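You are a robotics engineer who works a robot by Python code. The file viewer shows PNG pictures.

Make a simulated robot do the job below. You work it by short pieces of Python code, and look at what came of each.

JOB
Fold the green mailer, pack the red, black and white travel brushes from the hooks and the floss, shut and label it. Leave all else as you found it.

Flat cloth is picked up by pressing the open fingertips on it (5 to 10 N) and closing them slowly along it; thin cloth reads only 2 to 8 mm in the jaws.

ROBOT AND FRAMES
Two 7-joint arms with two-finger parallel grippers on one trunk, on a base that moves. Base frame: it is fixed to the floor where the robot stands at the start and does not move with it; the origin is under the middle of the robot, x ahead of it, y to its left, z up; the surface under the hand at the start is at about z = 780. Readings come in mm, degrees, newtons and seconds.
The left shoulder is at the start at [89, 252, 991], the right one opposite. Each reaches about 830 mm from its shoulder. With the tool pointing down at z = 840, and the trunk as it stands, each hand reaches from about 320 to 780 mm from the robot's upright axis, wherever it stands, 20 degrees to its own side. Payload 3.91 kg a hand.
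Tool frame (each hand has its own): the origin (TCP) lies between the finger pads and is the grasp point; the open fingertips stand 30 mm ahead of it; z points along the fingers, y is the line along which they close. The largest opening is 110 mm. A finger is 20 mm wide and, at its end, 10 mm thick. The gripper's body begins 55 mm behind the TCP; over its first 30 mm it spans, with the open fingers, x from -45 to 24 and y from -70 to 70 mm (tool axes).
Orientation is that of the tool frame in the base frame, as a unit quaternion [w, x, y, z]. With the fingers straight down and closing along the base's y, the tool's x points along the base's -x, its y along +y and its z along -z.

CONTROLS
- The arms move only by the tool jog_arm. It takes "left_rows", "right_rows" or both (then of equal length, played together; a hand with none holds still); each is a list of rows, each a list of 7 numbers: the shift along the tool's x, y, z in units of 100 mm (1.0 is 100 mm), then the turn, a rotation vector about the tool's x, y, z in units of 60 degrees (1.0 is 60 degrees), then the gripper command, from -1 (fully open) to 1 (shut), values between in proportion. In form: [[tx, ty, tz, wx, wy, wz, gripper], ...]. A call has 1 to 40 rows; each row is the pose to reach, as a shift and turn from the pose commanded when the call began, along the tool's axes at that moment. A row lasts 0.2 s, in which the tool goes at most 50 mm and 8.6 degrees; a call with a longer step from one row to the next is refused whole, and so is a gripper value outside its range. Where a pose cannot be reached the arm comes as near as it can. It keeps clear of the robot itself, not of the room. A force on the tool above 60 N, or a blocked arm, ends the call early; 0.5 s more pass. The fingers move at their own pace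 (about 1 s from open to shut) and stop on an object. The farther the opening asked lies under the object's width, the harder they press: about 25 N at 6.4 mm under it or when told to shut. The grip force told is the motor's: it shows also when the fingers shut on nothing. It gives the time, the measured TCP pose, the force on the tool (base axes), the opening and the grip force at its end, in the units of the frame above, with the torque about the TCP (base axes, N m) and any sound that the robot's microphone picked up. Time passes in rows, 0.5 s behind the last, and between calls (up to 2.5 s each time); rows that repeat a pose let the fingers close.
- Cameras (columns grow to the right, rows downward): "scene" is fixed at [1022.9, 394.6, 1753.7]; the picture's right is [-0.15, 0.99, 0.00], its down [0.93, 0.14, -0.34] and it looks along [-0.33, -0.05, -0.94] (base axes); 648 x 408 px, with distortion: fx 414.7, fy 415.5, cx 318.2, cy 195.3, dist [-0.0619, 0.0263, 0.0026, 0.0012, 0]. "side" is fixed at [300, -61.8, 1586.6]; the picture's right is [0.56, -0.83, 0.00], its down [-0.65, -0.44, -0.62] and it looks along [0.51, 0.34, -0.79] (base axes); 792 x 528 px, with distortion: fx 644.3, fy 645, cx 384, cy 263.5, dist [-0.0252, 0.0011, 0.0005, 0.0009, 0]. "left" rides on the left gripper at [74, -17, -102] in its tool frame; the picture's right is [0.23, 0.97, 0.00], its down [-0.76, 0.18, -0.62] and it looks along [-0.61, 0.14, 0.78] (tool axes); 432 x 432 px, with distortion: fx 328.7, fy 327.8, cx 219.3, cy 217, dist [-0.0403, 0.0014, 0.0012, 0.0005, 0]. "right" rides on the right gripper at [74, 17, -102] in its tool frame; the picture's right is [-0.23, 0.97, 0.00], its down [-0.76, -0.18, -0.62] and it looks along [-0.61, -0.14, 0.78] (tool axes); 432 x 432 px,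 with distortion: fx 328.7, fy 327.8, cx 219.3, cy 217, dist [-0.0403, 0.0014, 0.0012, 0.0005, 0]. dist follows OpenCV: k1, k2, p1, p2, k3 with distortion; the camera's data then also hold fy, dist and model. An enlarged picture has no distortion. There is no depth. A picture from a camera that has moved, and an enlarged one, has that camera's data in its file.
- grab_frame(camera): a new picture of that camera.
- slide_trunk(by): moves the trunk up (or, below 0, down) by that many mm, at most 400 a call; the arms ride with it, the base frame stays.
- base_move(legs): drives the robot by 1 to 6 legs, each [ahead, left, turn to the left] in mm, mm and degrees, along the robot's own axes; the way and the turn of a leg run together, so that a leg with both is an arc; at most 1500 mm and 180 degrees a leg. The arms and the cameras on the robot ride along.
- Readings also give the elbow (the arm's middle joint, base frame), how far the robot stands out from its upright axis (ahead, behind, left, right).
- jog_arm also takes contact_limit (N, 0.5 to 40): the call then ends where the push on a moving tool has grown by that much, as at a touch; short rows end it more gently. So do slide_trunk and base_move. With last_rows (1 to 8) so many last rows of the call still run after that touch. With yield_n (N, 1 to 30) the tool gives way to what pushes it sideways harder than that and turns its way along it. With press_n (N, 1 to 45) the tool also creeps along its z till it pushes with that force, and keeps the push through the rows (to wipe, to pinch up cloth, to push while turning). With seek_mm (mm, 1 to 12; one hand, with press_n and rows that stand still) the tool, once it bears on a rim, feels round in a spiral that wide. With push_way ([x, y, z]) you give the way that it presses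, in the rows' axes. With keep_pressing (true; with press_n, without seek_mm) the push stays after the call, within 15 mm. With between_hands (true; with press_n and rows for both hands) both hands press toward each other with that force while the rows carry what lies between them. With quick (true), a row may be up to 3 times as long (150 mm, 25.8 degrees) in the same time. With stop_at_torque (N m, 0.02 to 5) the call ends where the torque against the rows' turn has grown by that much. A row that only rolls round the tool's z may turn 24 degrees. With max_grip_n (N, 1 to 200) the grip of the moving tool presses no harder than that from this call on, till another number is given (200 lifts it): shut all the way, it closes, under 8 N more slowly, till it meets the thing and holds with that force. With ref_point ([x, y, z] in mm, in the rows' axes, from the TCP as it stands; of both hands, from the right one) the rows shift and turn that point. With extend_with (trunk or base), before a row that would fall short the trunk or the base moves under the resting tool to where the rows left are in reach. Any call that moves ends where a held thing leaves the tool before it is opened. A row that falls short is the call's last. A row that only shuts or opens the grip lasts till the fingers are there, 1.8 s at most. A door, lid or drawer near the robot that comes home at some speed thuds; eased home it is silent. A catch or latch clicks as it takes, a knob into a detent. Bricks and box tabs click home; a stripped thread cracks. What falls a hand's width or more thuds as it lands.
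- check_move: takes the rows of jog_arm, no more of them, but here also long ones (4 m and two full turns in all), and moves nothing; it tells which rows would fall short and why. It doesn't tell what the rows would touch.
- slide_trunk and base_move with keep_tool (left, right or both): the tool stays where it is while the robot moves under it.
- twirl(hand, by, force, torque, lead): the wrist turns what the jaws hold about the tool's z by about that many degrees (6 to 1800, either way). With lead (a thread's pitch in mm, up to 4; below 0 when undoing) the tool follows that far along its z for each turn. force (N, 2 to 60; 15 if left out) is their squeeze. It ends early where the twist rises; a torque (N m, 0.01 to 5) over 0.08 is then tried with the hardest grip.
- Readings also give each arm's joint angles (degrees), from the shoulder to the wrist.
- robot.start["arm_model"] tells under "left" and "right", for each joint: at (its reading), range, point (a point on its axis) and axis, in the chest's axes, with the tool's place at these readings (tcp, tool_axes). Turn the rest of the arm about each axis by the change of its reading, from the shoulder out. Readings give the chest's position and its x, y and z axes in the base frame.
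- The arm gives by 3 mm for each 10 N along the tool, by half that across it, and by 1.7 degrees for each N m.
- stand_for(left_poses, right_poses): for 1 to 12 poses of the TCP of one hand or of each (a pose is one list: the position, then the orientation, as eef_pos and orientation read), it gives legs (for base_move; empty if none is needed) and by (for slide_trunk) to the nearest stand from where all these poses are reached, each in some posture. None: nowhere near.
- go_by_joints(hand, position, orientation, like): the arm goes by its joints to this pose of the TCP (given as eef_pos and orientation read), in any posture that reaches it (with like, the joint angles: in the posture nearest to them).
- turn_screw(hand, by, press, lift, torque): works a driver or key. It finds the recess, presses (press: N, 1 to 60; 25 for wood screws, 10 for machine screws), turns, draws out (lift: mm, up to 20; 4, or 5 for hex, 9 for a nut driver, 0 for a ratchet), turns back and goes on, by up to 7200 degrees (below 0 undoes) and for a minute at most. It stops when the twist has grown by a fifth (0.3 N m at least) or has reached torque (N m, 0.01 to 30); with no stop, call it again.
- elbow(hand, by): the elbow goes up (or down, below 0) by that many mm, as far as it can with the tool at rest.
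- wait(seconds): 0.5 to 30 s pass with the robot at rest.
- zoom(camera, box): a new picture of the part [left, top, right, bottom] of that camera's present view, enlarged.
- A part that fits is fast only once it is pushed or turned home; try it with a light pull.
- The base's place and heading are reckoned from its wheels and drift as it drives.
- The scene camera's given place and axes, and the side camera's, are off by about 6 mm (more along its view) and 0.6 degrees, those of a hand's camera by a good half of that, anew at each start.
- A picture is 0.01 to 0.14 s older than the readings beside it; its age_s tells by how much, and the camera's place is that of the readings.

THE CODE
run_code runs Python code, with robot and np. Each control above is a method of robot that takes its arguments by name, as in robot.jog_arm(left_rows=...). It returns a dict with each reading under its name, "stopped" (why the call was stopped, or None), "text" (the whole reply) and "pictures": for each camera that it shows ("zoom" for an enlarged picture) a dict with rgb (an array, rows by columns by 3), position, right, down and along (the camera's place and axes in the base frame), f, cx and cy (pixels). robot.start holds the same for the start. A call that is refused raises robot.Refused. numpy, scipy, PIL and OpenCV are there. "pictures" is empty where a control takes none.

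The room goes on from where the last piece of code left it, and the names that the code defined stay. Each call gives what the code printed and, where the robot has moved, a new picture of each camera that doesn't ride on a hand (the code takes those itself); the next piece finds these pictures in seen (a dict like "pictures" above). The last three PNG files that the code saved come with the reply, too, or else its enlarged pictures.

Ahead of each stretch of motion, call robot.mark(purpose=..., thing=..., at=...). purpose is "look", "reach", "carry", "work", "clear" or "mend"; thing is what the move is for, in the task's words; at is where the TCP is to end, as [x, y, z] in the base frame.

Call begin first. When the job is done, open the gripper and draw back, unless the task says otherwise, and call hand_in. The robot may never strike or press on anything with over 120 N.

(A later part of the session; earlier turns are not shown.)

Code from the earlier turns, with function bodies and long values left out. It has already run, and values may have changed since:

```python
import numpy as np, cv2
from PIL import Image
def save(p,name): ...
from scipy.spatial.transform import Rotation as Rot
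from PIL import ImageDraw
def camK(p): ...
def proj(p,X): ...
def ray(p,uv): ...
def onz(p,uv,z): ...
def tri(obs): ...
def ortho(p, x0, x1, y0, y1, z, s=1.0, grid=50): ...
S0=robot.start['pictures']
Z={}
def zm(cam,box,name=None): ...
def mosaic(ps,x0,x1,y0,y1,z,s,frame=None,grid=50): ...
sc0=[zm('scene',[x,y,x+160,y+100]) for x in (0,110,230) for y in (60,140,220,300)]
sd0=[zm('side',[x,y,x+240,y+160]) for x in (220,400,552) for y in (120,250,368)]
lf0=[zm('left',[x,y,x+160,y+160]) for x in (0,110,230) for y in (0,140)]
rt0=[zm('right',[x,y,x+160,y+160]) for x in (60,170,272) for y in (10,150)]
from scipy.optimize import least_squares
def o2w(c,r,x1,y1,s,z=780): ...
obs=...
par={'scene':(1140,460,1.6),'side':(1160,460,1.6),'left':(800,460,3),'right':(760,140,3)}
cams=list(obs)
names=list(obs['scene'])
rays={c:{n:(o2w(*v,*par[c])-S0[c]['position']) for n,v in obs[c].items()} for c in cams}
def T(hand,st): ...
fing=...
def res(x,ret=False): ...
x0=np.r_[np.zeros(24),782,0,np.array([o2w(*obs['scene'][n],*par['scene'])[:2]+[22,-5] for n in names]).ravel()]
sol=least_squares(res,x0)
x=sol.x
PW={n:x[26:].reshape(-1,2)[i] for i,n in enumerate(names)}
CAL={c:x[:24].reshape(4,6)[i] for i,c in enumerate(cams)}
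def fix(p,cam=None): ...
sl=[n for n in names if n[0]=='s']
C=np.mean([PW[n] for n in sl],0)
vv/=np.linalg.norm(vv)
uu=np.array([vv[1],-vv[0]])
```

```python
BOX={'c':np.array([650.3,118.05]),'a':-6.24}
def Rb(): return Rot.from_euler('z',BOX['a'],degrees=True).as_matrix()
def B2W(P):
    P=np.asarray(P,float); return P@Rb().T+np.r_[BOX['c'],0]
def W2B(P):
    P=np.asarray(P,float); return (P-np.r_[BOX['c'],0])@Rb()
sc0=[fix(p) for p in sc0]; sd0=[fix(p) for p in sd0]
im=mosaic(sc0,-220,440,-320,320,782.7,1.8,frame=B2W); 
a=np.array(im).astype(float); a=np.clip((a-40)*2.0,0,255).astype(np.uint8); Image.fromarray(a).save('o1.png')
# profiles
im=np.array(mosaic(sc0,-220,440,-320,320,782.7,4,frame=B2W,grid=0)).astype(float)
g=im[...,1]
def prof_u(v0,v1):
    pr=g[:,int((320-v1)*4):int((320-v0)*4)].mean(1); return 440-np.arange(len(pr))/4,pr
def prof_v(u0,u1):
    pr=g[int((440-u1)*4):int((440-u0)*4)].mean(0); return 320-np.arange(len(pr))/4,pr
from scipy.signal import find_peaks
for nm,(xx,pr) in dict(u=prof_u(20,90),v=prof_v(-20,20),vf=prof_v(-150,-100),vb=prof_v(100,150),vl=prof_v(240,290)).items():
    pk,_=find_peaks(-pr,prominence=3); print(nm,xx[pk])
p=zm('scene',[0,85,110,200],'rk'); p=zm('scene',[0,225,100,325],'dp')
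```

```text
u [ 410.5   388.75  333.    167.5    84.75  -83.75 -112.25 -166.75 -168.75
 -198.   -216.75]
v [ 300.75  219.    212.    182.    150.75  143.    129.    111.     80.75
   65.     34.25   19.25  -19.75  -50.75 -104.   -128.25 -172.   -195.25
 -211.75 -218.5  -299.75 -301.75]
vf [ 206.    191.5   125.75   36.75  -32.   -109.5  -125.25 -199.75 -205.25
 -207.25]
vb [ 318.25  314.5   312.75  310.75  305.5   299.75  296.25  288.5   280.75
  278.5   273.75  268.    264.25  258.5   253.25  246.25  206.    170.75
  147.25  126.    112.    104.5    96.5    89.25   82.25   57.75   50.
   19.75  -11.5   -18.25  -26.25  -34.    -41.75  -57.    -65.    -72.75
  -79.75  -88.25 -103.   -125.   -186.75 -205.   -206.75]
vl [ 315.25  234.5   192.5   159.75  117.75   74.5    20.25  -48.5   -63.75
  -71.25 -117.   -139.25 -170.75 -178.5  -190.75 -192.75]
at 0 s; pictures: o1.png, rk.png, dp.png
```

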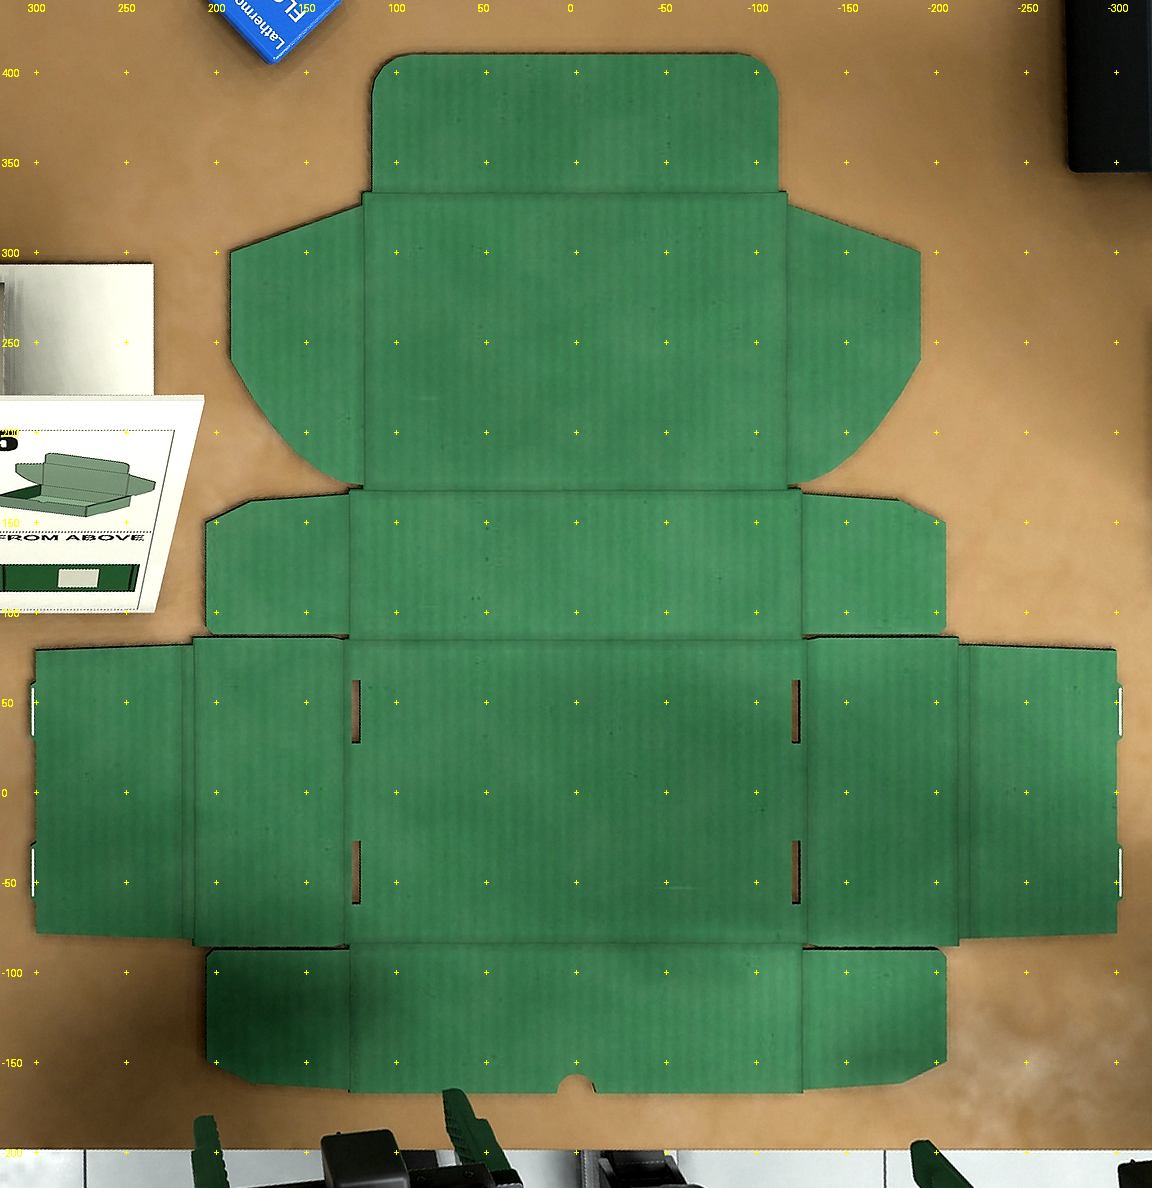

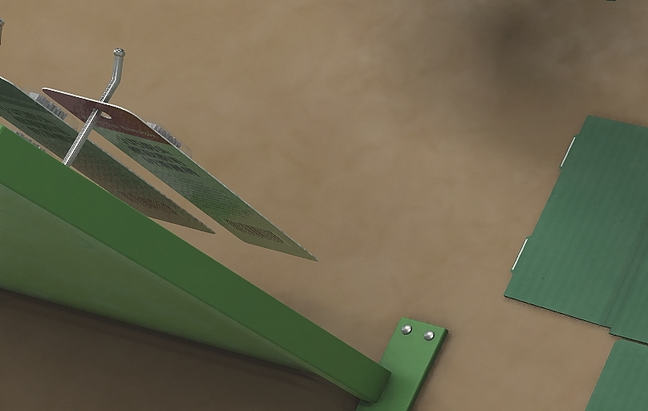

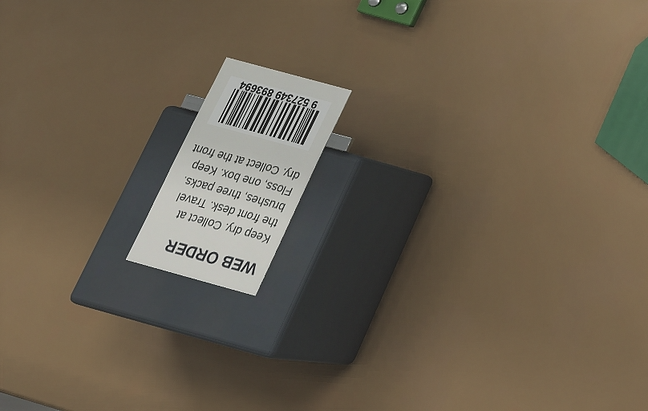

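```python
p=zm('scene',[130,0,390,130],'a1'); p=zm('side',[0,200,330,528],'a2'); p=zm('scene',[380,0,648,200],'a3')
def quat(R):
    q=Rot.from_matrix(R).as_quat(); return [float(q[3]),float(q[0]),float(q[1]),float(q[2])]
RD=np.diag([-1.,1,-1])
def Rz(a): return Rot.from_euler('z',a,degrees=True).as_matrix()
def Rx(a): return Rot.from_euler('x',a,degrees=True).as_matrix()
def Ry(a): return Rot.from_euler('y',a,degrees=True).as_matrix()
def pose7(p,R): return [float(v) for v in p]+quat(R)
for nm,L,Rr in [('floss',[pose7([1120,240,815],RD)],None),('floss45',[pose7([1120,240,815],Ry(-40)@RD)],None),
   ('ears',[pose7(B2W([130,230,812]),Rb()@RD),pose7(B2W([-130,230,812]),Rb()@RD),pose7(B2W([0,100,950]),Rb()@RD)],[pose7(B2W([130,-230,812]),Rb()@RD),pose7(B2W([-130,-230,812]),Rb()@RD),pose7(B2W([0,-100,950]),Rb()@RD)]),
   ('label',None,[pose7([940,-280,900],Ry(-80)@RD)])]:
    kw={}
    if L: kw['left_poses']=L
    if Rr: kw['right_poses']=Rr
    r=robot.stand_for(**kw); print(nm,r['text'])
```

```text
floss legs: [[300.0, 225.0, 0.0], [0.0, 0.0, -60.0]]
by: 100.0
floss45 legs: [[300.0, 0.0, 0.0], [0.0, 0.0, -30.0]]
by: 0.0
ears legs: [[225.0, -75.0, 0.0]]
by: 0.0
label legs: [[150.0, 0.0, 0.0]]
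by: 0.0
at 0 s; pictures: scene, side, a1.png, a2.png, a3.png
```

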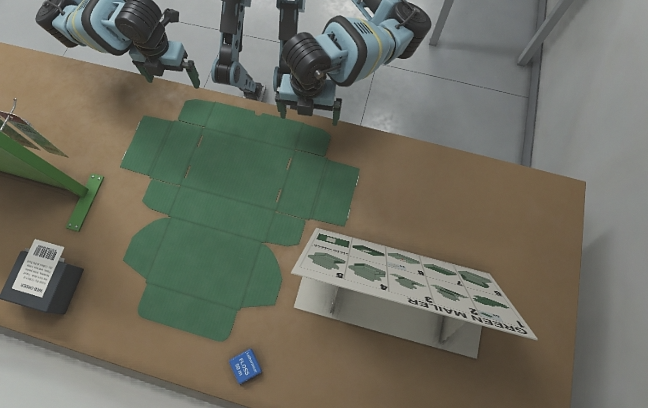

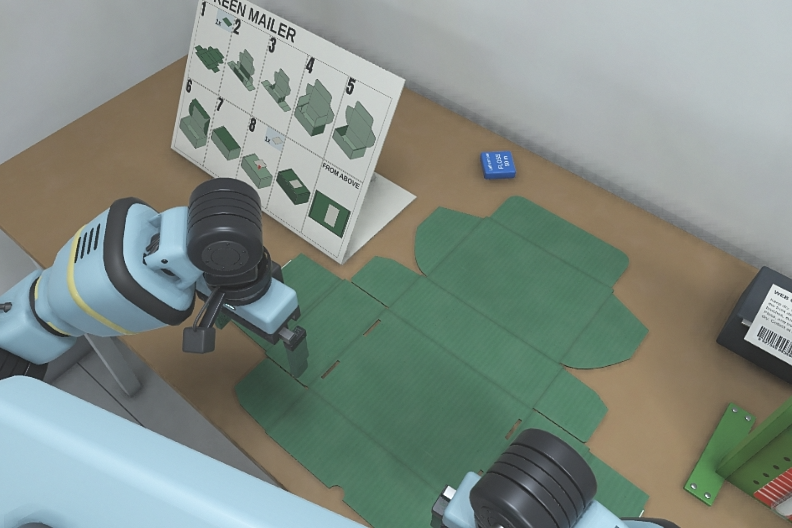

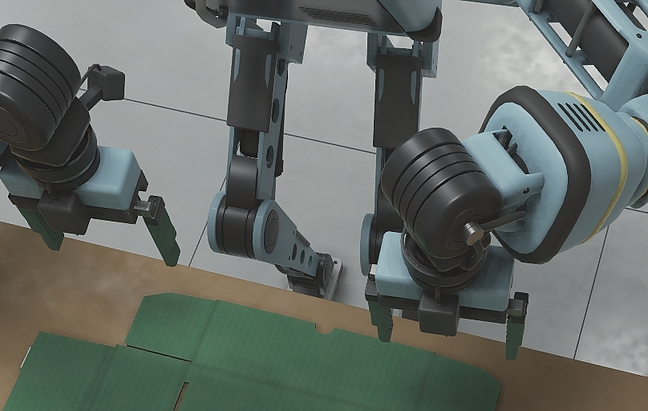

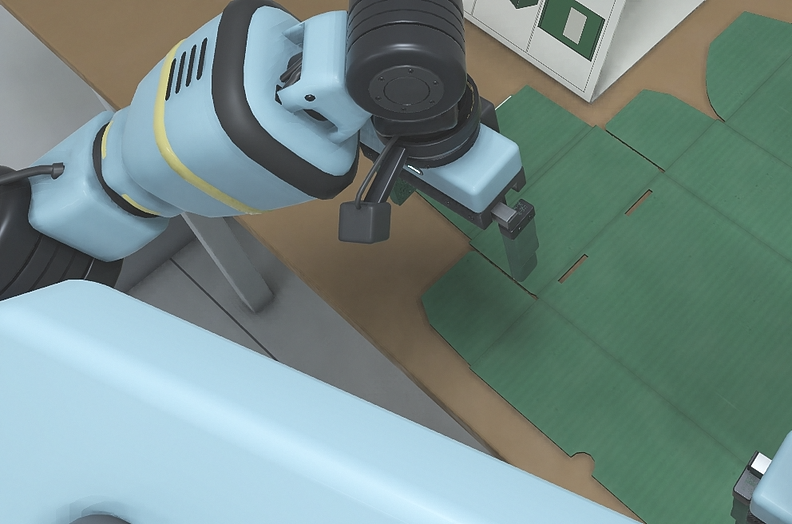

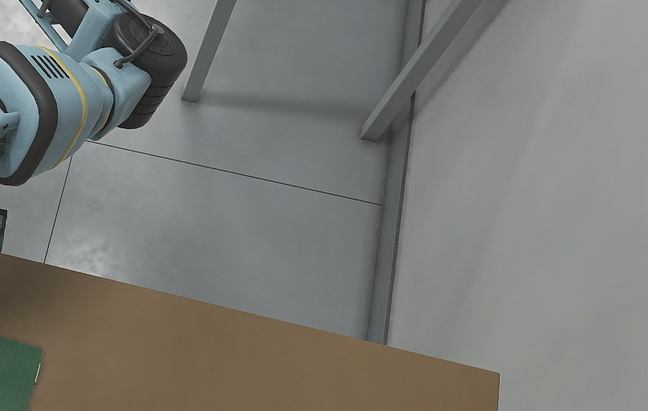

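```python
def onplane(p,uv,P0,n):
    t,v=ray(p,uv); s=((np.asarray(P0)-t)@n)/(v@n); return t+v*s[:,None]
np.set_printoptions(precision=1,suppress=True,linewidth=160)
rk=fix(Z['rk']); dp=fix(Z['dp'])
sd=zm('side',[660,380,792,528],'b1'); sd=fix(sd)
sd2=fix(zm('side',[700,255,792,390],'b2'))
b=onz(rk,[(391,373),(375,400),(403,317),(449,329)],786); print(W2B(b))
n=Rb()[:,0]
print('post top in view',W2B(onplane(rk,[(3,127),(66,163)],b[0],n)))
h0=onplane(rk,[(66,163)],b[0],n)[0]
print('hook',W2B(onplane(rk,[(105,115),(116,82),(119,50)],h0,Rb()[:,1])))
c0=onplane(rk,[(105,115)],h0,Rb()[:,1])[0]
print('card',W2B(onplane(rk,[(42,89),(125,108),(317,261),(245,241)],c0,n)))
sS=fix(S0['side'],'side'); sC=fix(S0['scene'],'scene')
print('sheet',[ (W2B(tri([(sS,a),(sC,b)])[0]),tri([(sS,a),(sC,b)])[1]) for a,b in [((405,79),(291,272)),((341,263),(317,228)),((171,148),(491,273))]])
```

```text
[[ 157.9 -350.8  786. ]
 [ 179.9 -352.7  786. ]
 [ 115.5 -361.7  786. ]
 [ 115.3 -324.9  786. ]]
post top in view [[ 157.9 -350.3 1139.3]
 [ 157.9 -344.2 1105.5]]
hook [[ 125.8 -344.2 1100.4]
 [ 108.1 -344.2 1104.8]
 [  93.4 -344.2 1112.9]]
card [[ 125.8 -368.  1115.8]
 [ 125.8 -317.2 1119.5]
 [ 125.8 -339.3  919.6]
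 [ 125.8 -389.1  921.9]]
sheet [(array([ 251.9,  235.5, 1046.9]), [0.2602706025313349, 0.2602706025314493]), (array([101.7, 236.6, 786.7]), [0.9893095382851755, 0.9893095382851359]), (array([ 99.1, 656.9, 786.3]), [1.539822064691598, 1.539822064691653])]
at 0 s; pictures: b1.png, b2.png
```

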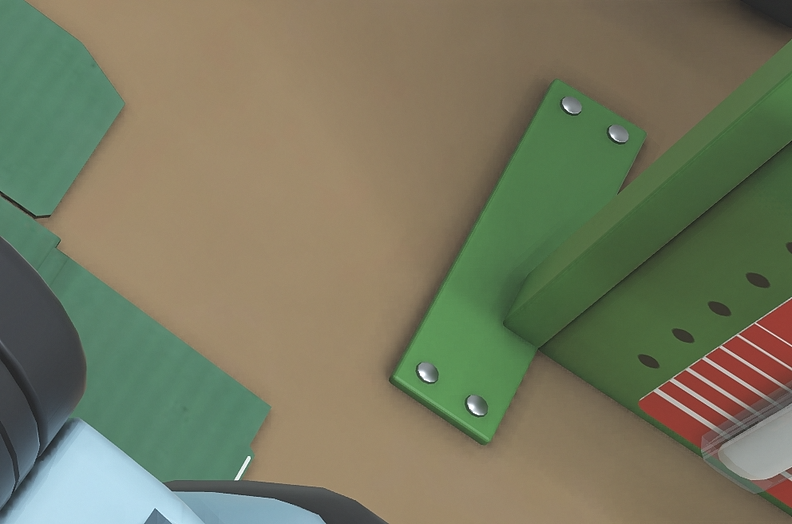

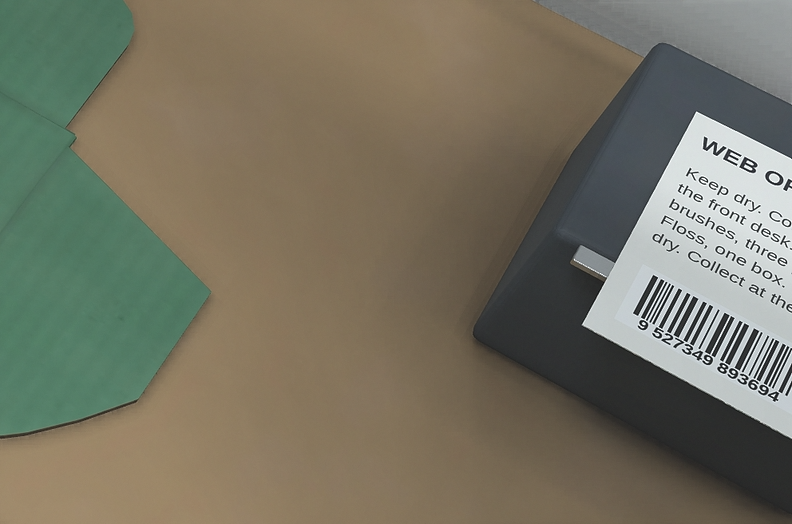

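```python
for c in [(215,233),(317,261)]:
    X,e=tri([(sd,(639,404)),(rk,c)]); print(W2B(X),e)
for nm,a,b in [('label near-left',(582,325),(352,90)),('label far-left',(696,112),(255,296)),('bar',(571,262),(346,150))]:
    X,e=tri([(sd2,a),(dp,b)]); print(nm,X,W2B(X),e)
AM=robot.start['arm_model']
def fk(hand,q,full=False):
    m=AM[hand]; R=np.eye(3); t=np.zeros(3); pts=[];axs=[]
    for i in range(7):
        a=np.array(m['axis'][i]); a=a/np.linalg.norm(a); p=np.array(m['point'][i])
        pts.append(R@p+t); axs.append(R@a)
        Ri=Rot.from_rotvec(a*np.radians(q[i]-m['at'][i])).as_matrix()
        t=R@(p-Ri@p)+t; R=R@Ri
    P=R@np.array(m['tcp'])+t; Rt=R@np.array(m['tool_axes']).T
    return (P,Rt,np.array(pts),np.array(axs)) if full else (P,Rt)
def chest(st): return np.array(st['chest position']),np.array(st['chest axes']).T
cp,cR=chest(robot.start)
for h in('left','right'):
    P,Rt,pts,axs=fk(h,AM[h]['at'],True); print(cp+cR@P, np.round(cR@Rt,2).tolist(), (cp+pts@cR.T))
```

```text
[ 110.6 -393.5  905.5] [27.824037333028546, 27.82403733302834]
[ 112.  -380.   866.9] [0.4826767582263787, 0.48267675822662387]
label near-left [ 928.7 -210.2  854.8] [ 312.4 -296.1  854.8] [0.14461580495285156, 0.14461580495278525]
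label far-left [1043.1 -220.6  855.2] [ 427.3 -293.9  855.2] [0.040499900509968476, 0.04049990051004002]
bar [ 959.9 -203.2  848.5] [ 342.7 -285.7  848.5] [1.931105067186676, 1.931105067186809]
[549.9 287.5 932.7] [[-1.0, -0.0, -0.0], [-0.0, 1.0, -0.0], [0.0, -0.0, -1.0]] [[  89.3  181.5  990.8]
 [  89.3  251.5  990.8]
 [ 158.6  323.3  987.4]
 [ 340.1  472.4  992.1]
 [ 422.3  427.  1033.8]
 [ 550.   287.5 1122.6]
 [ 549.9  287.5 1067.6]]
[491.  -63.3 916.4] [[-1.0, 0.0, 0.0], [0.0, 1.0, -0.0], [-0.0, -0.0, -1.0]] [[  89.3 -182.5  990.8]
 [  89.3 -252.5  990.8]
 [ 183.7 -284.1  982.7]
 [ 413.5 -332.3  976.4]
 [ 458.4 -249.7 1017.8]
 [ 490.9  -63.3 1106.4]
 [ 490.9  -63.3 1051.3]]
at 0 s; pictures: none, as the robot has not moved
```

```python
p=zm('right',[40,160,140,260],'a1'); p=zm('scene',[175,50,215,95],'a2'); p=zm('scene',[318,90,358,130],'a3')
```

```text
at 0 s; pictures: a1.png, a2.png, a3.png
```

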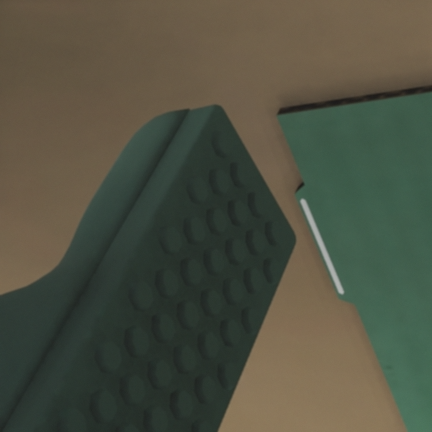

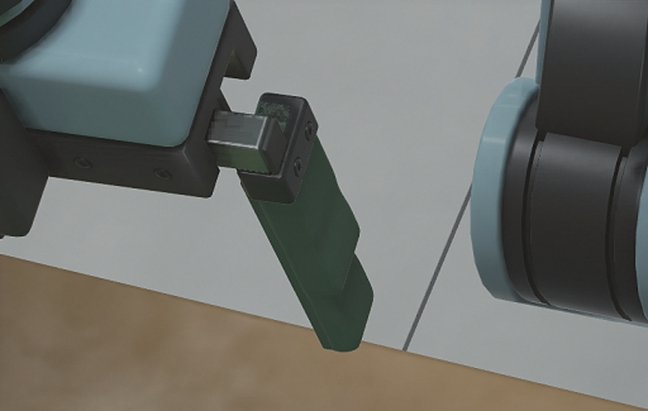

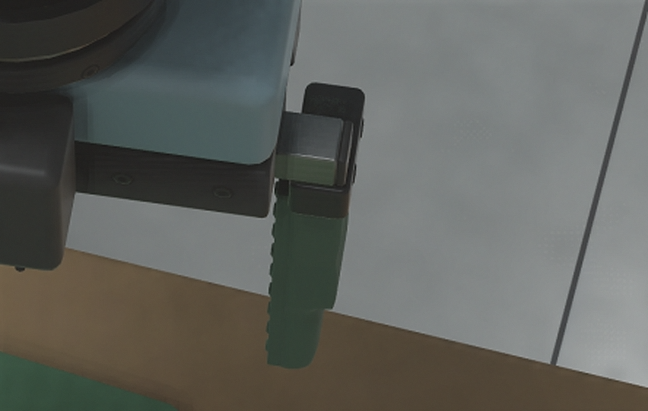

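```python
from scipy.spatial.transform import Slerp
from scipy.interpolate import PchipInterpolator
ST=dict(robot.start); CMD={h:T(h,ST) for h in('left','right')}; GAP={'left':110.,'right':110.}
ZT=780.5
def g2c(g): return float(np.clip(1-2*g/110.,-1,1))
def ang(Ra,Rb_): return np.degrees(np.linalg.norm(Rot.from_matrix(Ra.T@Rb_).as_rotvec()))
def sync(*hs):
    for h in hs or ('left','right'): CMD[h]=T(h,ST)
def upd(r):
    for k,v in r.items():
        if k not in('pictures',): ST[k]=v
def show(r=None,hs=('left','right')):
    r=r or ST
    extra={k:v for k,v in r.items() if not(k.startswith('left_') or k.startswith('right_') or k in('text','pictures','stopped','time','arm_model','stands out','chest axes','chest position','robot x, y, heading','trunk travel left (down, up)'))} if r is not ST else {}
    print('t',r.get('time'),'stopped:',r.get('stopped'),extra if extra else '')
    for h in hs:
        p,R=T(h,ST); print(' ',h,'box',W2B(p),'err',(p-CMD[h][0])@Rb(),round(ang(R,CMD[h][1]),1),'F',np.array(ST[h+'_wrist_force'])@Rb(),'gap',ST[h+'_finger_gap'],ST[h+'_finger_force'],'q',np.round(ST[h+'_joint angles']).astype(int))
def sample(start,wps,v=40.,w=7.5,n=None,ease=True):
    # wps: list of (p,R,gap[,v]); smooth path through them; returns list of (p,R,gap)
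    P=[start[0]];Rs=[start[1]];G=[start[2]];tt=[0.]
    for wp in wps:
        vv=wp[3] if len(wp)>3 else v
        d=max(np.linalg.norm(wp[0]-P[-1])/vv,ang(Rs[-1],wp[1])/w,abs(wp[2]-G[-1])/22.,1e-3)
        P.append(np.array(wp[0],float));Rs.append(wp[1]);G.append(wp[2]);tt.append(tt[-1]+d)
    tt=np.array(tt); f=PchipInterpolator(tt,np.array(P)) if len(P)>2 else (lambda t:np.array([np.interp(t,tt,np.array(P)[:,i]) for i in range(3)]).T)
    sl=Slerp(tt,Rot.from_matrix(np.array(Rs)))
    N=n or max(1,int(np.ceil(tt[-1]*(1.12 if ease else 1))))
    while True:
        s=np.arange(1,N+1)/N
        if ease and N>3: s=s-0.35*np.sin(2*np.pi*s)/(2*np.pi)*0.5
        t=np.clip(s*tt[-1],0,tt[-1]); out=list(zip(f(t),sl(t).as_matrix(),np.interp(t,tt,G)))
        pr=[start]+out
        if n or all(np.linalg.norm(a[0]-b[0])<49 and ang(a[1],b[1])<8.45 for a,b in zip(pr,pr[1:])): return out
        N+=1
def torows(h,seq,base=None):
    p0,R0=base or CMD[h]; rows=[];prev=np.zeros(3)
    for p,R,g in seq:
        rv=Rot.from_matrix(R0.T@R).as_rotvec(); a=np.linalg.norm(rv)
        if a>1e-6:
            alt=rv*(1-2*np.pi/a)
            if np.linalg.norm(alt-prev)<np.linalg.norm(rv-prev): rv=alt
        prev=rv
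        rows.append([float(x) for x in np.r_[R0.T@(p-p0)/100,np.degrees(rv)/60,g2c(g)]])
    return rows
def cur(h): return (CMD[h][0],CMD[h][1],GAP[h])
def plan(L=None,R=None,v=40.,w=7.5,hold=0,ease=True):
    W={h:x for h,x in(('left',L),('right',R)) if x}
    S={h:sample(cur(h),x,v,w,ease=ease) for h,x in W.items()}
    N=max(len(s) for s in S.values())
    S={h:(S[h] if len(S[h])==N else sample(cur(h),W[h],v,w,n=N,ease=ease)) for h in S}
    return {h:s+[s[-1]]*hold for h,s in S.items()}
def check(S):
    N=len(next(iter(S.values()))); idx=list(range(N)) if N<=40 else list(np.linspace(0,N-1,40).round().astype(int))
    r=robot.check_move(**{h+'_rows':torows(h,[s[i] for i in idx]) for h,s in S.items()}); print(N,'rows; check:',r['text']); return r
def run(S,quiet=False,**kw):
    N=len(next(iter(S.values())))
    for i in range(0,N,40):
        r=robot.jog_arm(**{h+'_rows':torows(h,s[i:i+40]) for h,s in S.items()},**kw); upd(r)
        for h,s in S.items():
            e=s[i:i+40][-1]; CMD[h]=(np.array(e[0]),e[1]); GAP[h]=e[2]
        if r['stopped']:
            for h in S: sync(h)
            break
    if not quiet: show(r,tuple(S))
    global LAST; LAST=r
    return r
def mark(purpose,thing,at): robot.mark(purpose=purpose,thing=thing,at=[float(x) for x in at])
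def ori(yaw=0,tu=0,tv=0):
    # box-frame: yaw about vertical, then lean: tu>0 fingers point toward +u, tv>0 toward +v
    return Rb()@Ry(-tu)@Rx(tv)@Rz(yaw)@RD
def tip(uvw,R,g,side=0,v=None):
    # pose whose pad tip edge (side=+1: tool +y finger, -1: other, 0: middle) is at box point uvw (w above the table)
    P=B2W([uvw[0],uvw[1],uvw[2]+ZT]); out=(P-R@np.array([0,side*g/2,30.]),R,g)
    return out+(v,) if v else out
def tipnow(h,side=0):
    p,R=T(h,ST); return W2B(p+R@np.array([0,side*ST[h+'_finger_gap']/2,30.]))-[0,0,ZT]
def gf(cam,name=None):
    p=robot.grab_frame(camera=cam)['pictures'][cam]; p['cam']=cam; p=fix(p)
    if name: save(p,name+'.png'); Z[name]=p
    return p
def zf(cam,box,name=None):
    p=fix(zm(cam,box,name)); 
    if name: Z[name]=p
    return p
RL=ori(0); RR=ori(-90,tu=3)
Lw=[tip((0,135,60),RL,110),tip((20,120,7),RL,110)]
Rw=[tip((-175,-80,50),RR,110,-1),tip((-172,-70,5),RR,110,-1)]
S=plan(Lw,Rw); r=check(S); print(r.keys())
```

```text
16 rows; check: every row is in reach
dict_keys(['stopped', 'text', 'every row is in reach', 'pictures'])
at 0 s; pictures: scene, side
```

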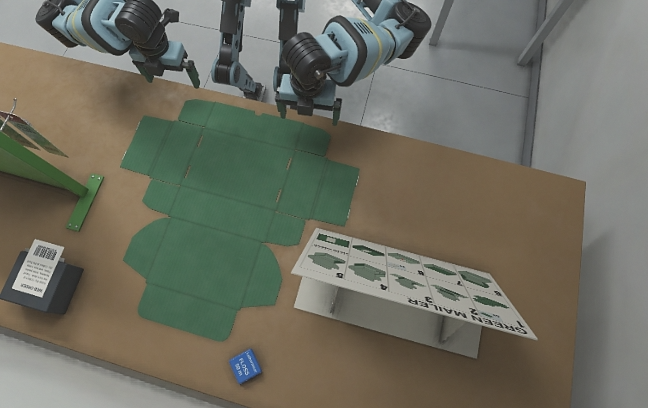

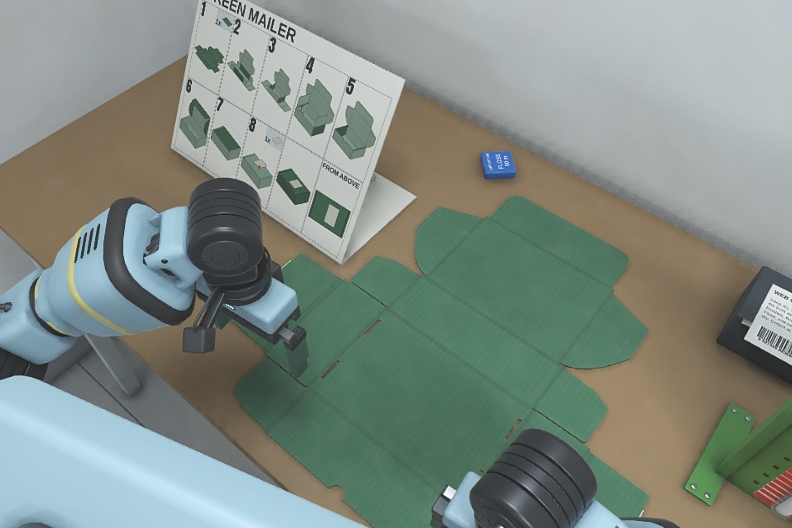

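```python
mark('reach','green mailer',Rw[-1][0])
run(S)
print(tipnow('left'),tipnow('right',-1),ST['chest position'])
sync('left')
mark('work','green mailer',CMD['left'][0])
r=run({'left':[cur('left')]*5},press_n=18,keep_pressing=True); print(r['text'])
print(tipnow('left'),tipnow('right',-1))
gf('right','r');
```

```text
t 3.7 stopped: None {"left joints allow a turn about the tool's z of": [190.0, -150.0], "right joints allow a turn about the tool's z of": [180.0, -160.0]}
  left box [ 19.7 119.8 817.1] err [-0.3 -0.2 -0.4] 0.3 F [-0.5 -0.2 -0.1] gap 110.3 0.0 q [125  25 -84  56  86 -94  24]
  right box [-119.8  -70.2  817.8] err [-1.1 -0.2 -0.5] 0.4 F [ 0.1  0.5 -0.2] gap 110.0 0.2 q [130   2 -92  80 -89  89  -6]
[ 19.6 119.9   6.6] [-173.2  -70.6    4.5] [73.1, -0.5, 1002.6]
t 5.0 stopped: None {"left joints allow a turn about the tool's z of": [190.0, -150.0]}
  left box [ 18.7 119.2 812.4] err [-1.  -0.6 -4.7] 0.7 F [-1.   0.9 18.1] gap 110.3 0.1 q [124  25 -84  56  86 -93  24]
time: 5.0
left_eef_pos: [681.8, 234.5, 812.4]
left_orientation: [0.004, 0.054, 0.999, -0.001]
left_wrist_force: [-0.9, 1.0, 18.1]
left_mean force: [-1.08, 1.17, 12.38]
left_still pressing with: 18
left_torque: [0.08, 0.13, -0.01]
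left_finger_gap: 110.3
left_finger_force: 0.1
left_joint angles: [124.5, 25.1, -84.1, 56.1, 85.7, -93.2, 24.5]
left_elbow: [405.3, 365.6, 982.7]
right_eef_pos: [523.1, 60.6, 819.1]
right_orientation: [0.021, 0.743, 0.669, 0.017]
right_wrist_force: [-0.5, 0.1, 0.1]
right_mean force: [0.18, -0.27, -0.1]
right_torque: [0.01, -0.01, -0.02]
right_finger_gap: 110.0
right_finger_force: 0.1
right_joint angles: [130.0, 1.6, -92.0, 80.1, -89.0, 88.7, -5.7]
right_elbow: [420.5, -230.2, 1011.9]
left joints allow a turn about the tool's z of: [190.0, -150.0]
trunk travel left (down, up): [-250.0, 264.0]
robot x, y, heading: [-1.4, 2.3, -0.0]
stands out: [732.0, 322.0, 436.0, 311.0]
chest position: [70.6, 0.6, 1004.7]
chest axes: [[0.8078, 0.0002, -0.5894], [0.0, 1.0, 0.0004], [0.5894, -0.0003, 0.8078]]
[ 18.9 119.1   1.9] [-173.5  -71.2    5.7]
at 5 s; pictures: scene, side, r.png
```

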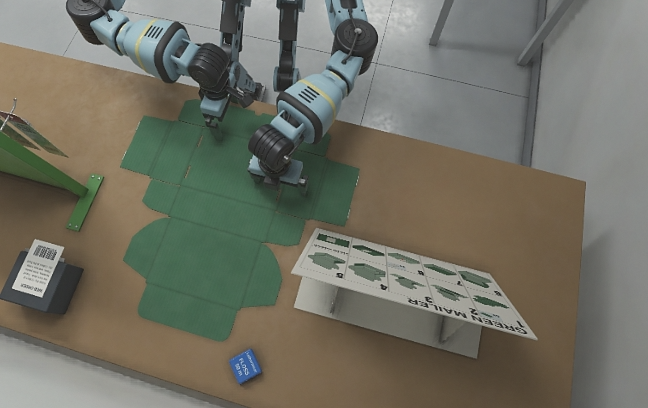

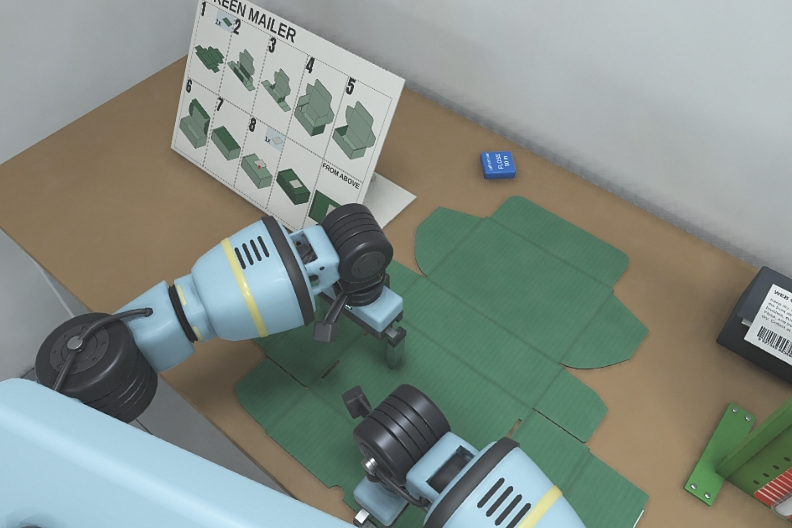

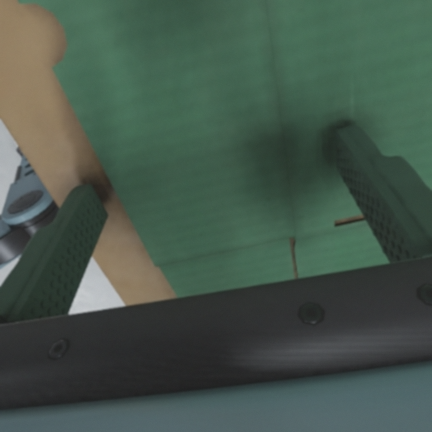

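```python
ZT=780.4
sync('right')
seq=[tip(x,RR,110,-1) for x in [(-172.5,-71,3),(-171.5,-71,1),(-170.3,-71,0.1),(-169,-71,0),(-168,-71,0),(-167.2,-71,0),(-166.4,-71,0),(-165.6,-71,0),(-164.8,-71,0),(-164,-71,0)]]
mark('reach','front wall of the green mailer',seq[-1][0])
r=run({'right':seq},contact_limit=4); print(r['text']); print(tipnow('right',-1))
p=zf('right',[30,130,170,270],'r')
```

```text
t 7.4 stopped: stopped in row 10 (right hand): the force on the tool changed by as much as was asked; the commanded pose now lies on the row's line, as far along as the tool got {"right joints allow a turn about the tool's z of": [180.0, -160.0], 'stopped in row 10 (right hand)': "the force on the tool changed by as much as was asked; the commanded pose now lies on the row's line, as far along as the tool got"}
  right box [-112.2  -70.8  814.2] err [0. 0. 0.] 0.0 F [-0.2  0.2  1.4] gap 110.0 0.0 q [129   1 -92  78 -89  88  -7]
time: 7.4
left_eef_pos: [681.8, 234.5, 812.4]
left_orientation: [0.004, 0.054, 0.999, -0.001]
left_wrist_force: [-1.9, 2.2, 19.3]
left_still pressing with: 18
left_torque: [0.06, 0.15, -0.04]
left_finger_gap: 110.3
left_finger_force: 0.0
left_joint angles: [124.5, 25.1, -84.1, 56.0, 85.7, -93.2, 24.5]
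left_elbow: [405.3, 365.6, 982.7]
right_eef_pos: [531.1, 59.9, 814.2]
right_orientation: [0.02, 0.746, 0.666, 0.016]
right_wrist_force: [-0.2, 0.2, 1.4]
right_torque: [0.0, 0.05, 0.03]
right_finger_gap: 110.0
right_finger_force: 0.0
right_joint angles: [129.4, 1.2, -92.3, 78.2, -89.3, 88.4, -6.7]
right_elbow: [422.4, -229.1, 1007.3]
right joints allow a turn about the tool's z of: [180.0, -160.0]
trunk travel left (down, up): [-250.0, 264.0]
robot x, y, heading: [-1.4, 2.3, -0.0]
stands out: [732.0, 322.0, 436.0, 310.0]
chest position: [70.7, 0.6, 1004.7]
chest axes: [[0.8078, 0.0002, -0.5895], [0.0, 1.0, 0.0004], [0.5895, -0.0003, 0.8078]]
stopped in row 10 (right hand): the force on the tool changed by as much as was asked; the commanded pose now lies on the row's line, as far along as the tool got
[-165.6  -70.6    1. ]
at 7 s; pictures: scene, side, r.png
```

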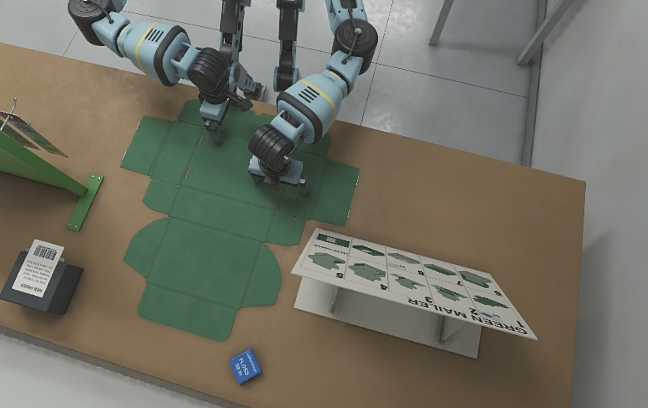

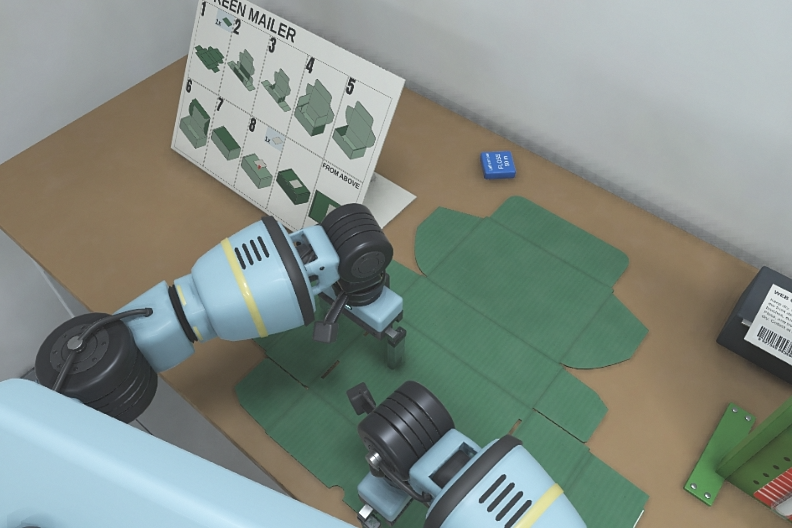

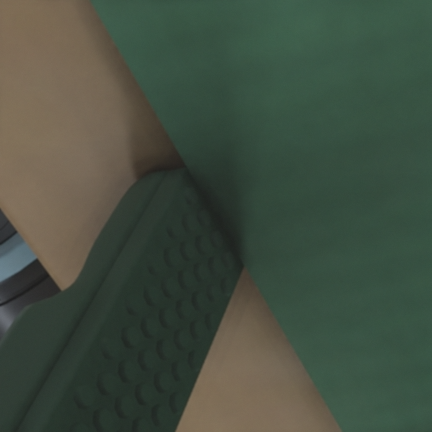

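```python
rad=81.6-1.4
def arcF(th,r,dw=0.8): return (-84-r*np.cos(np.radians(th)),-70.6,dw+r*np.sin(np.radians(th)))
seq=[tip(arcF(th,rad),RR,110,-1) for th in (0,1.5,4,8,13,19,25,31,36,40)]
mark('work','front wall of the green mailer',seq[-1][0])
r=run({'right':seq+[seq[-1]]*2}); print(tipnow('right',-1),r.get('right_mean force'),r['left_wrist_force'],r['right_torque'])
p=gf('right','r')
```

```text
t 10.5 stopped: None {"right joints allow a turn about the tool's z of": [180.0, -160.0]}
  right box [-91.3 -68.4 863.3] err [ 0.8  2.2 -2.3] 0.4 F [-0.4  0.8 -0.2] gap 110.0 0.1 q [133   0 -89  72 -86  92 -12]
[-144.7  -68.    50.1] [0.23, -0.02, 0.05] [-0.9, 1.7, 18.6] [0.01, 0.02, 0.01]
at 11 s; pictures: scene, side, r.png
```

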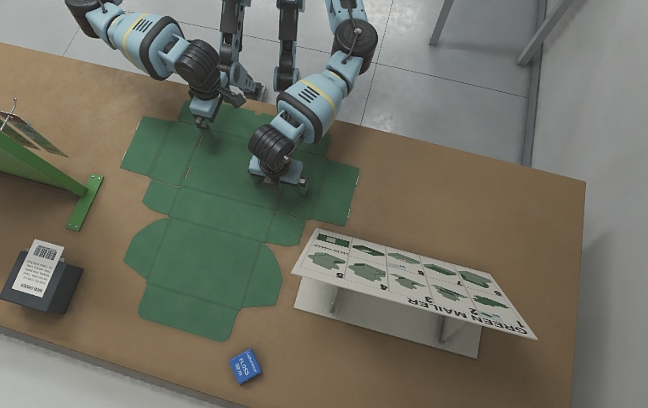

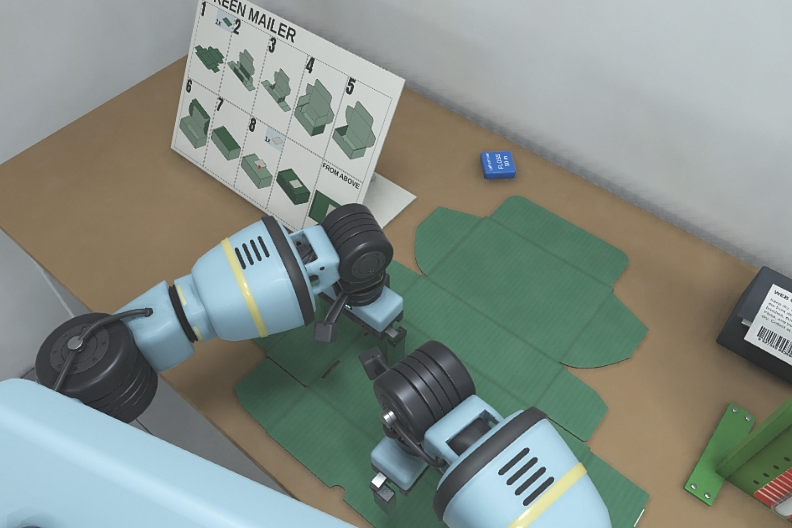

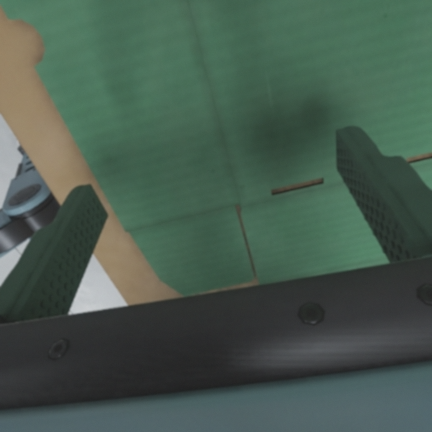

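```python
print(LAST['text'])
ps=[zf('right',[x,y,x+220,y+220]) for x in (0,200) for y in (0,110)]
mosaic(ps,-210,-30,-230,30,782.4,4,frame=B2W,grid=25).save('o1.png')
```

```text
time: 10.5
left_eef_pos: [682.1, 234.3, 812.4]
left_orientation: [0.003, 0.052, 0.999, 0.0]
left_wrist_force: [-0.9, 1.7, 18.6]
left_mean force: [-0.78, 1.24, 18.41]
left_still pressing with: 18
left_torque: [0.04, 0.11, 0.09]
left_finger_gap: 110.3
left_finger_force: 0.1
left_joint angles: [124.5, 25.1, -84.0, 56.0, 85.7, -93.1, 24.7]
left_elbow: [405.3, 365.6, 982.7]
right_eef_pos: [552.1, 60.0, 863.3]
right_orientation: [0.017, 0.745, 0.666, 0.02]
right_wrist_force: [-0.3, 0.8, -0.2]
right_mean force: [0.23, -0.02, 0.05]
right_torque: [0.01, 0.02, 0.01]
right_finger_gap: 110.0
right_finger_force: 0.1
right_joint angles: [133.2, 0.2, -89.1, 72.0, -86.4, 92.2, -11.8]
right_elbow: [418.7, -222.7, 1030.0]
right joints allow a turn about the tool's z of: [180.0, -160.0]
trunk travel left (down, up): [-250.0, 264.0]
robot x, y, heading: [-1.4, 2.3, -0.0]
stands out: [732.0, 322.0, 436.0, 308.0]
chest position: [70.8, 0.5, 1004.7]
chest axes: [[0.8077, 0.0002, -0.5896], [0.0, 1.0, 0.0004], [0.5896, -0.0003, 0.8077]]
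at 11 s; pictures: o1.png
```

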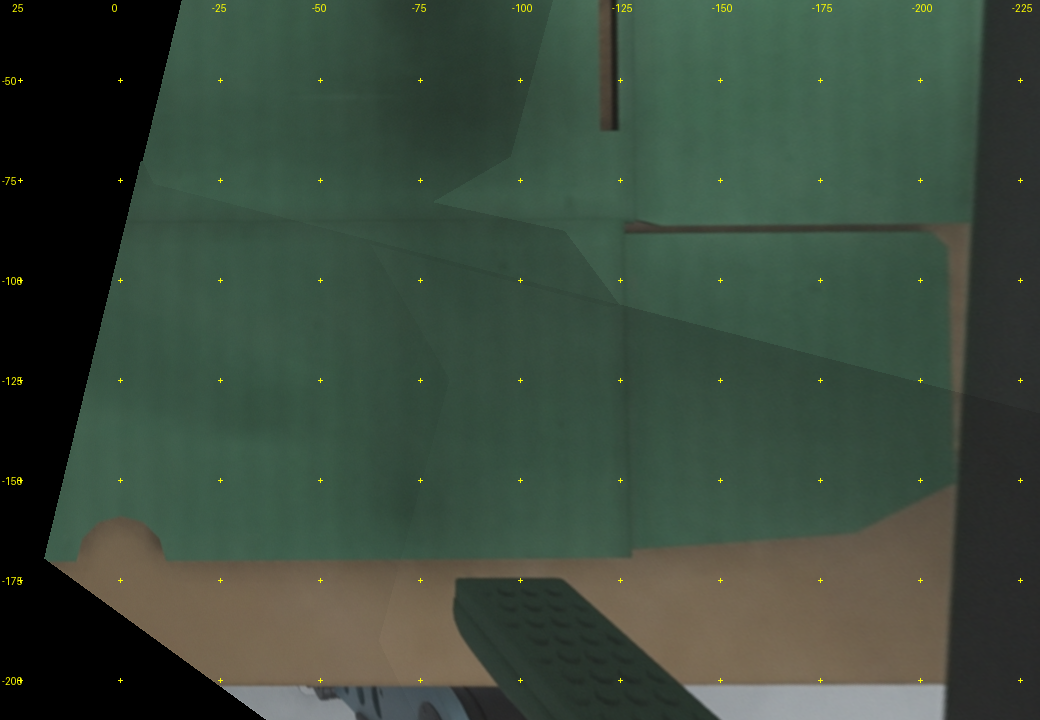

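```python
sync('right')
mark('mend','front wall of the green mailer',tip((-164,-52,0),RR,110,-1)[0])
r=run({'left':[cur('left')]*3},press_n=28,keep_pressing=True)
sync('right')
S=plan(R=[tip((-168,-58,25),RR,110,-1),tip((-173,-52,4),RR,110,-1),tip((-170,-52,0.3),RR,110,-1,v=4)],v=25,hold=1)
run(S); print(tipnow('right',-1))
seq=[tip((u,-52,0.3),RR,110,-1) for u in (-168,-166,-164.5,-163.5,-163.5,-163.5,-163.5)]
r=run({'right':seq}); print(tipnow('right',-1),r.get('right_mean force'),r['left_wrist_force'],r['right_torque'])
p=zf('right',[30,130,170,270],'r')
```

```text
t 11.3 stopped: None {"left joints allow a turn about the tool's z of": [190.0, -150.0]}
  left box [ 18.9 119.  812.4] err [-0.8 -0.8 -4.7] 1.0 F [-1.8  1.9 26. ] gap 110.3 0.1 q [124  25 -84  56  86 -93  25]
t 12.6 stopped: None {"right joints allow a turn about the tool's z of": [180.0, -160.0]}
  right box [-118.1  -52.   815.2] err [-1.5  0.   1.7] 0.4 F [-0.6  0.  -0.1] gap 110.0 0.0 q [129  -2 -92  75 -90  88  -7]
[-171.4  -52.3    1.8]
t 14.1 stopped: None {"right joints allow a turn about the tool's z of": [180.0, -160.0]}
  right box [-112.5  -51.7  814.1] err [-2.4  0.3  0.6] 0.4 F [-2.5 -0.5 -1.5] gap 110.0 0.1 q [129  -2 -92  74 -90  89  -8]
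[-165.8  -52.     0.7] [-2.72, -0.44, -0.47] [-2.1, 2.3, 26.9] [-0.03, 0.06, 0.01]
at 14 s; pictures: scene, side, r.png
```

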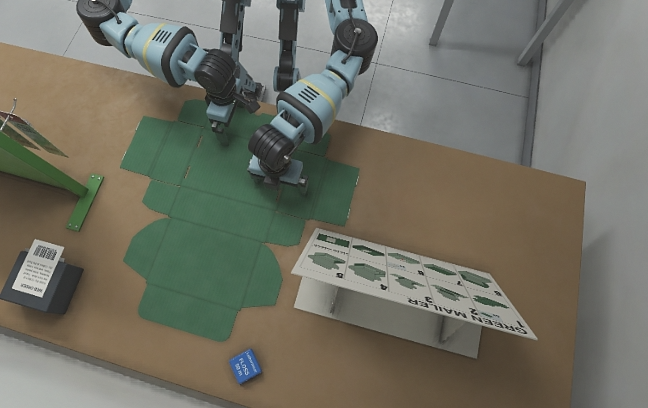

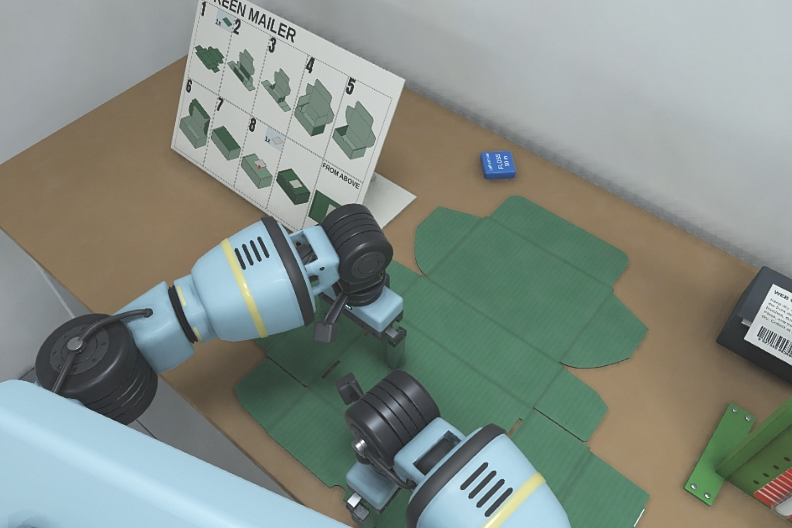

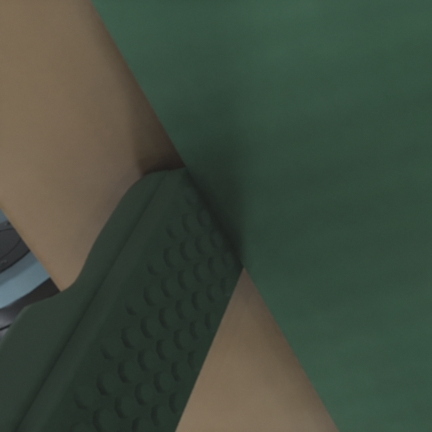

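```python
seq=[tip(x,RR,110,-1) for x in [(-162,-52,0.3),(-161,-52,0.3),(-161,-52,1.5),(-160.9,-52,4),(-160.6,-52,8),(-160,-52,13),(-160,-52,13),(-160,-52,13),(-160,-52,13)]]
mark('work','front wall of the green mailer',seq[-1][0])
r=run({'right':seq}); print(tipnow('right',-1),r.get('right_mean force'),r['left_wrist_force'],r['right_torque'])
p=gf('right','r')
```

```text
t 16.0 stopped: None {"right joints allow a turn about the tool's z of": [180.0, -160.0]}
  right box [-108.3  -52.4  828.4] err [-1.7 -0.4  2.2] 0.4 F [-0.6  0.3  0.5] gap 110.0 0.0 q [130  -2 -91  73 -89  90  -9]
[-161.6  -52.9   15. ] [-0.26, 0.07, 0.13] [-0.5, 2.9, 28.9] [0.01, -0.01, 0.0]
at 16 s; pictures: scene, side, r.png
```

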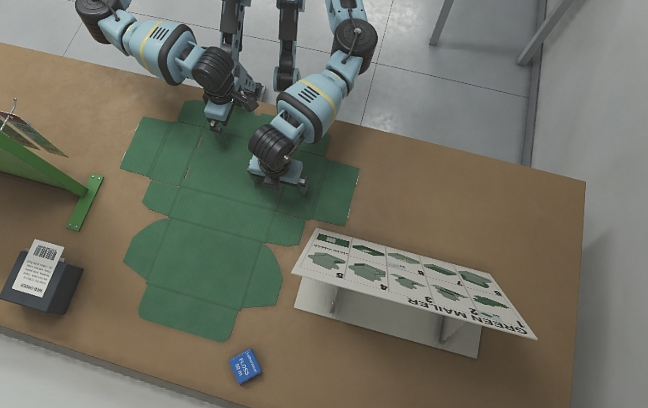

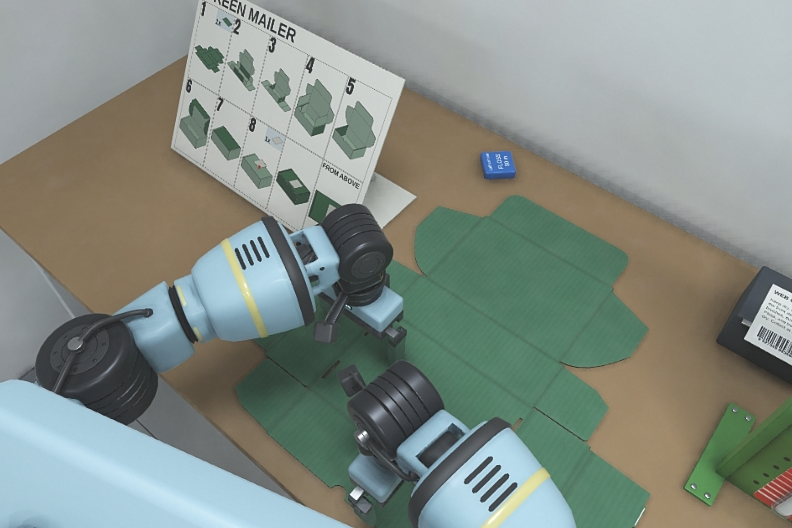

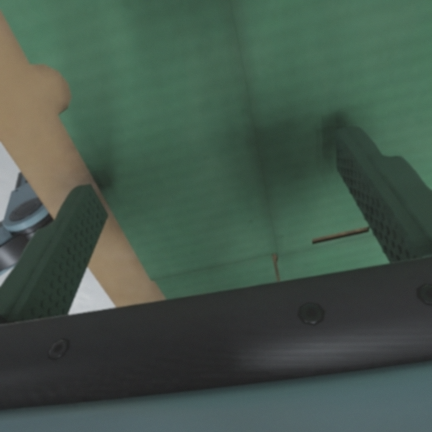

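```python
ps=[zf('right',[x,y,x+220,y+220]) for x in (0,200) for y in (0,110)]
mosaic(ps,-210,-30,-230,30,782.4,4,frame=B2W,grid=25).save('o1.png')
ps=[zf('scene',[x,y,x+160,y+100]) for x in (110,230) for y in (60,140,220,300)]
mosaic(ps,-220,440,-320,320,782.7,1.6,frame=B2W).save('o2.png')
p=zf('side',[220,370,400,528],'a1')
```

```text
at 16 s; pictures: o1.png, o2.png, a1.png
```

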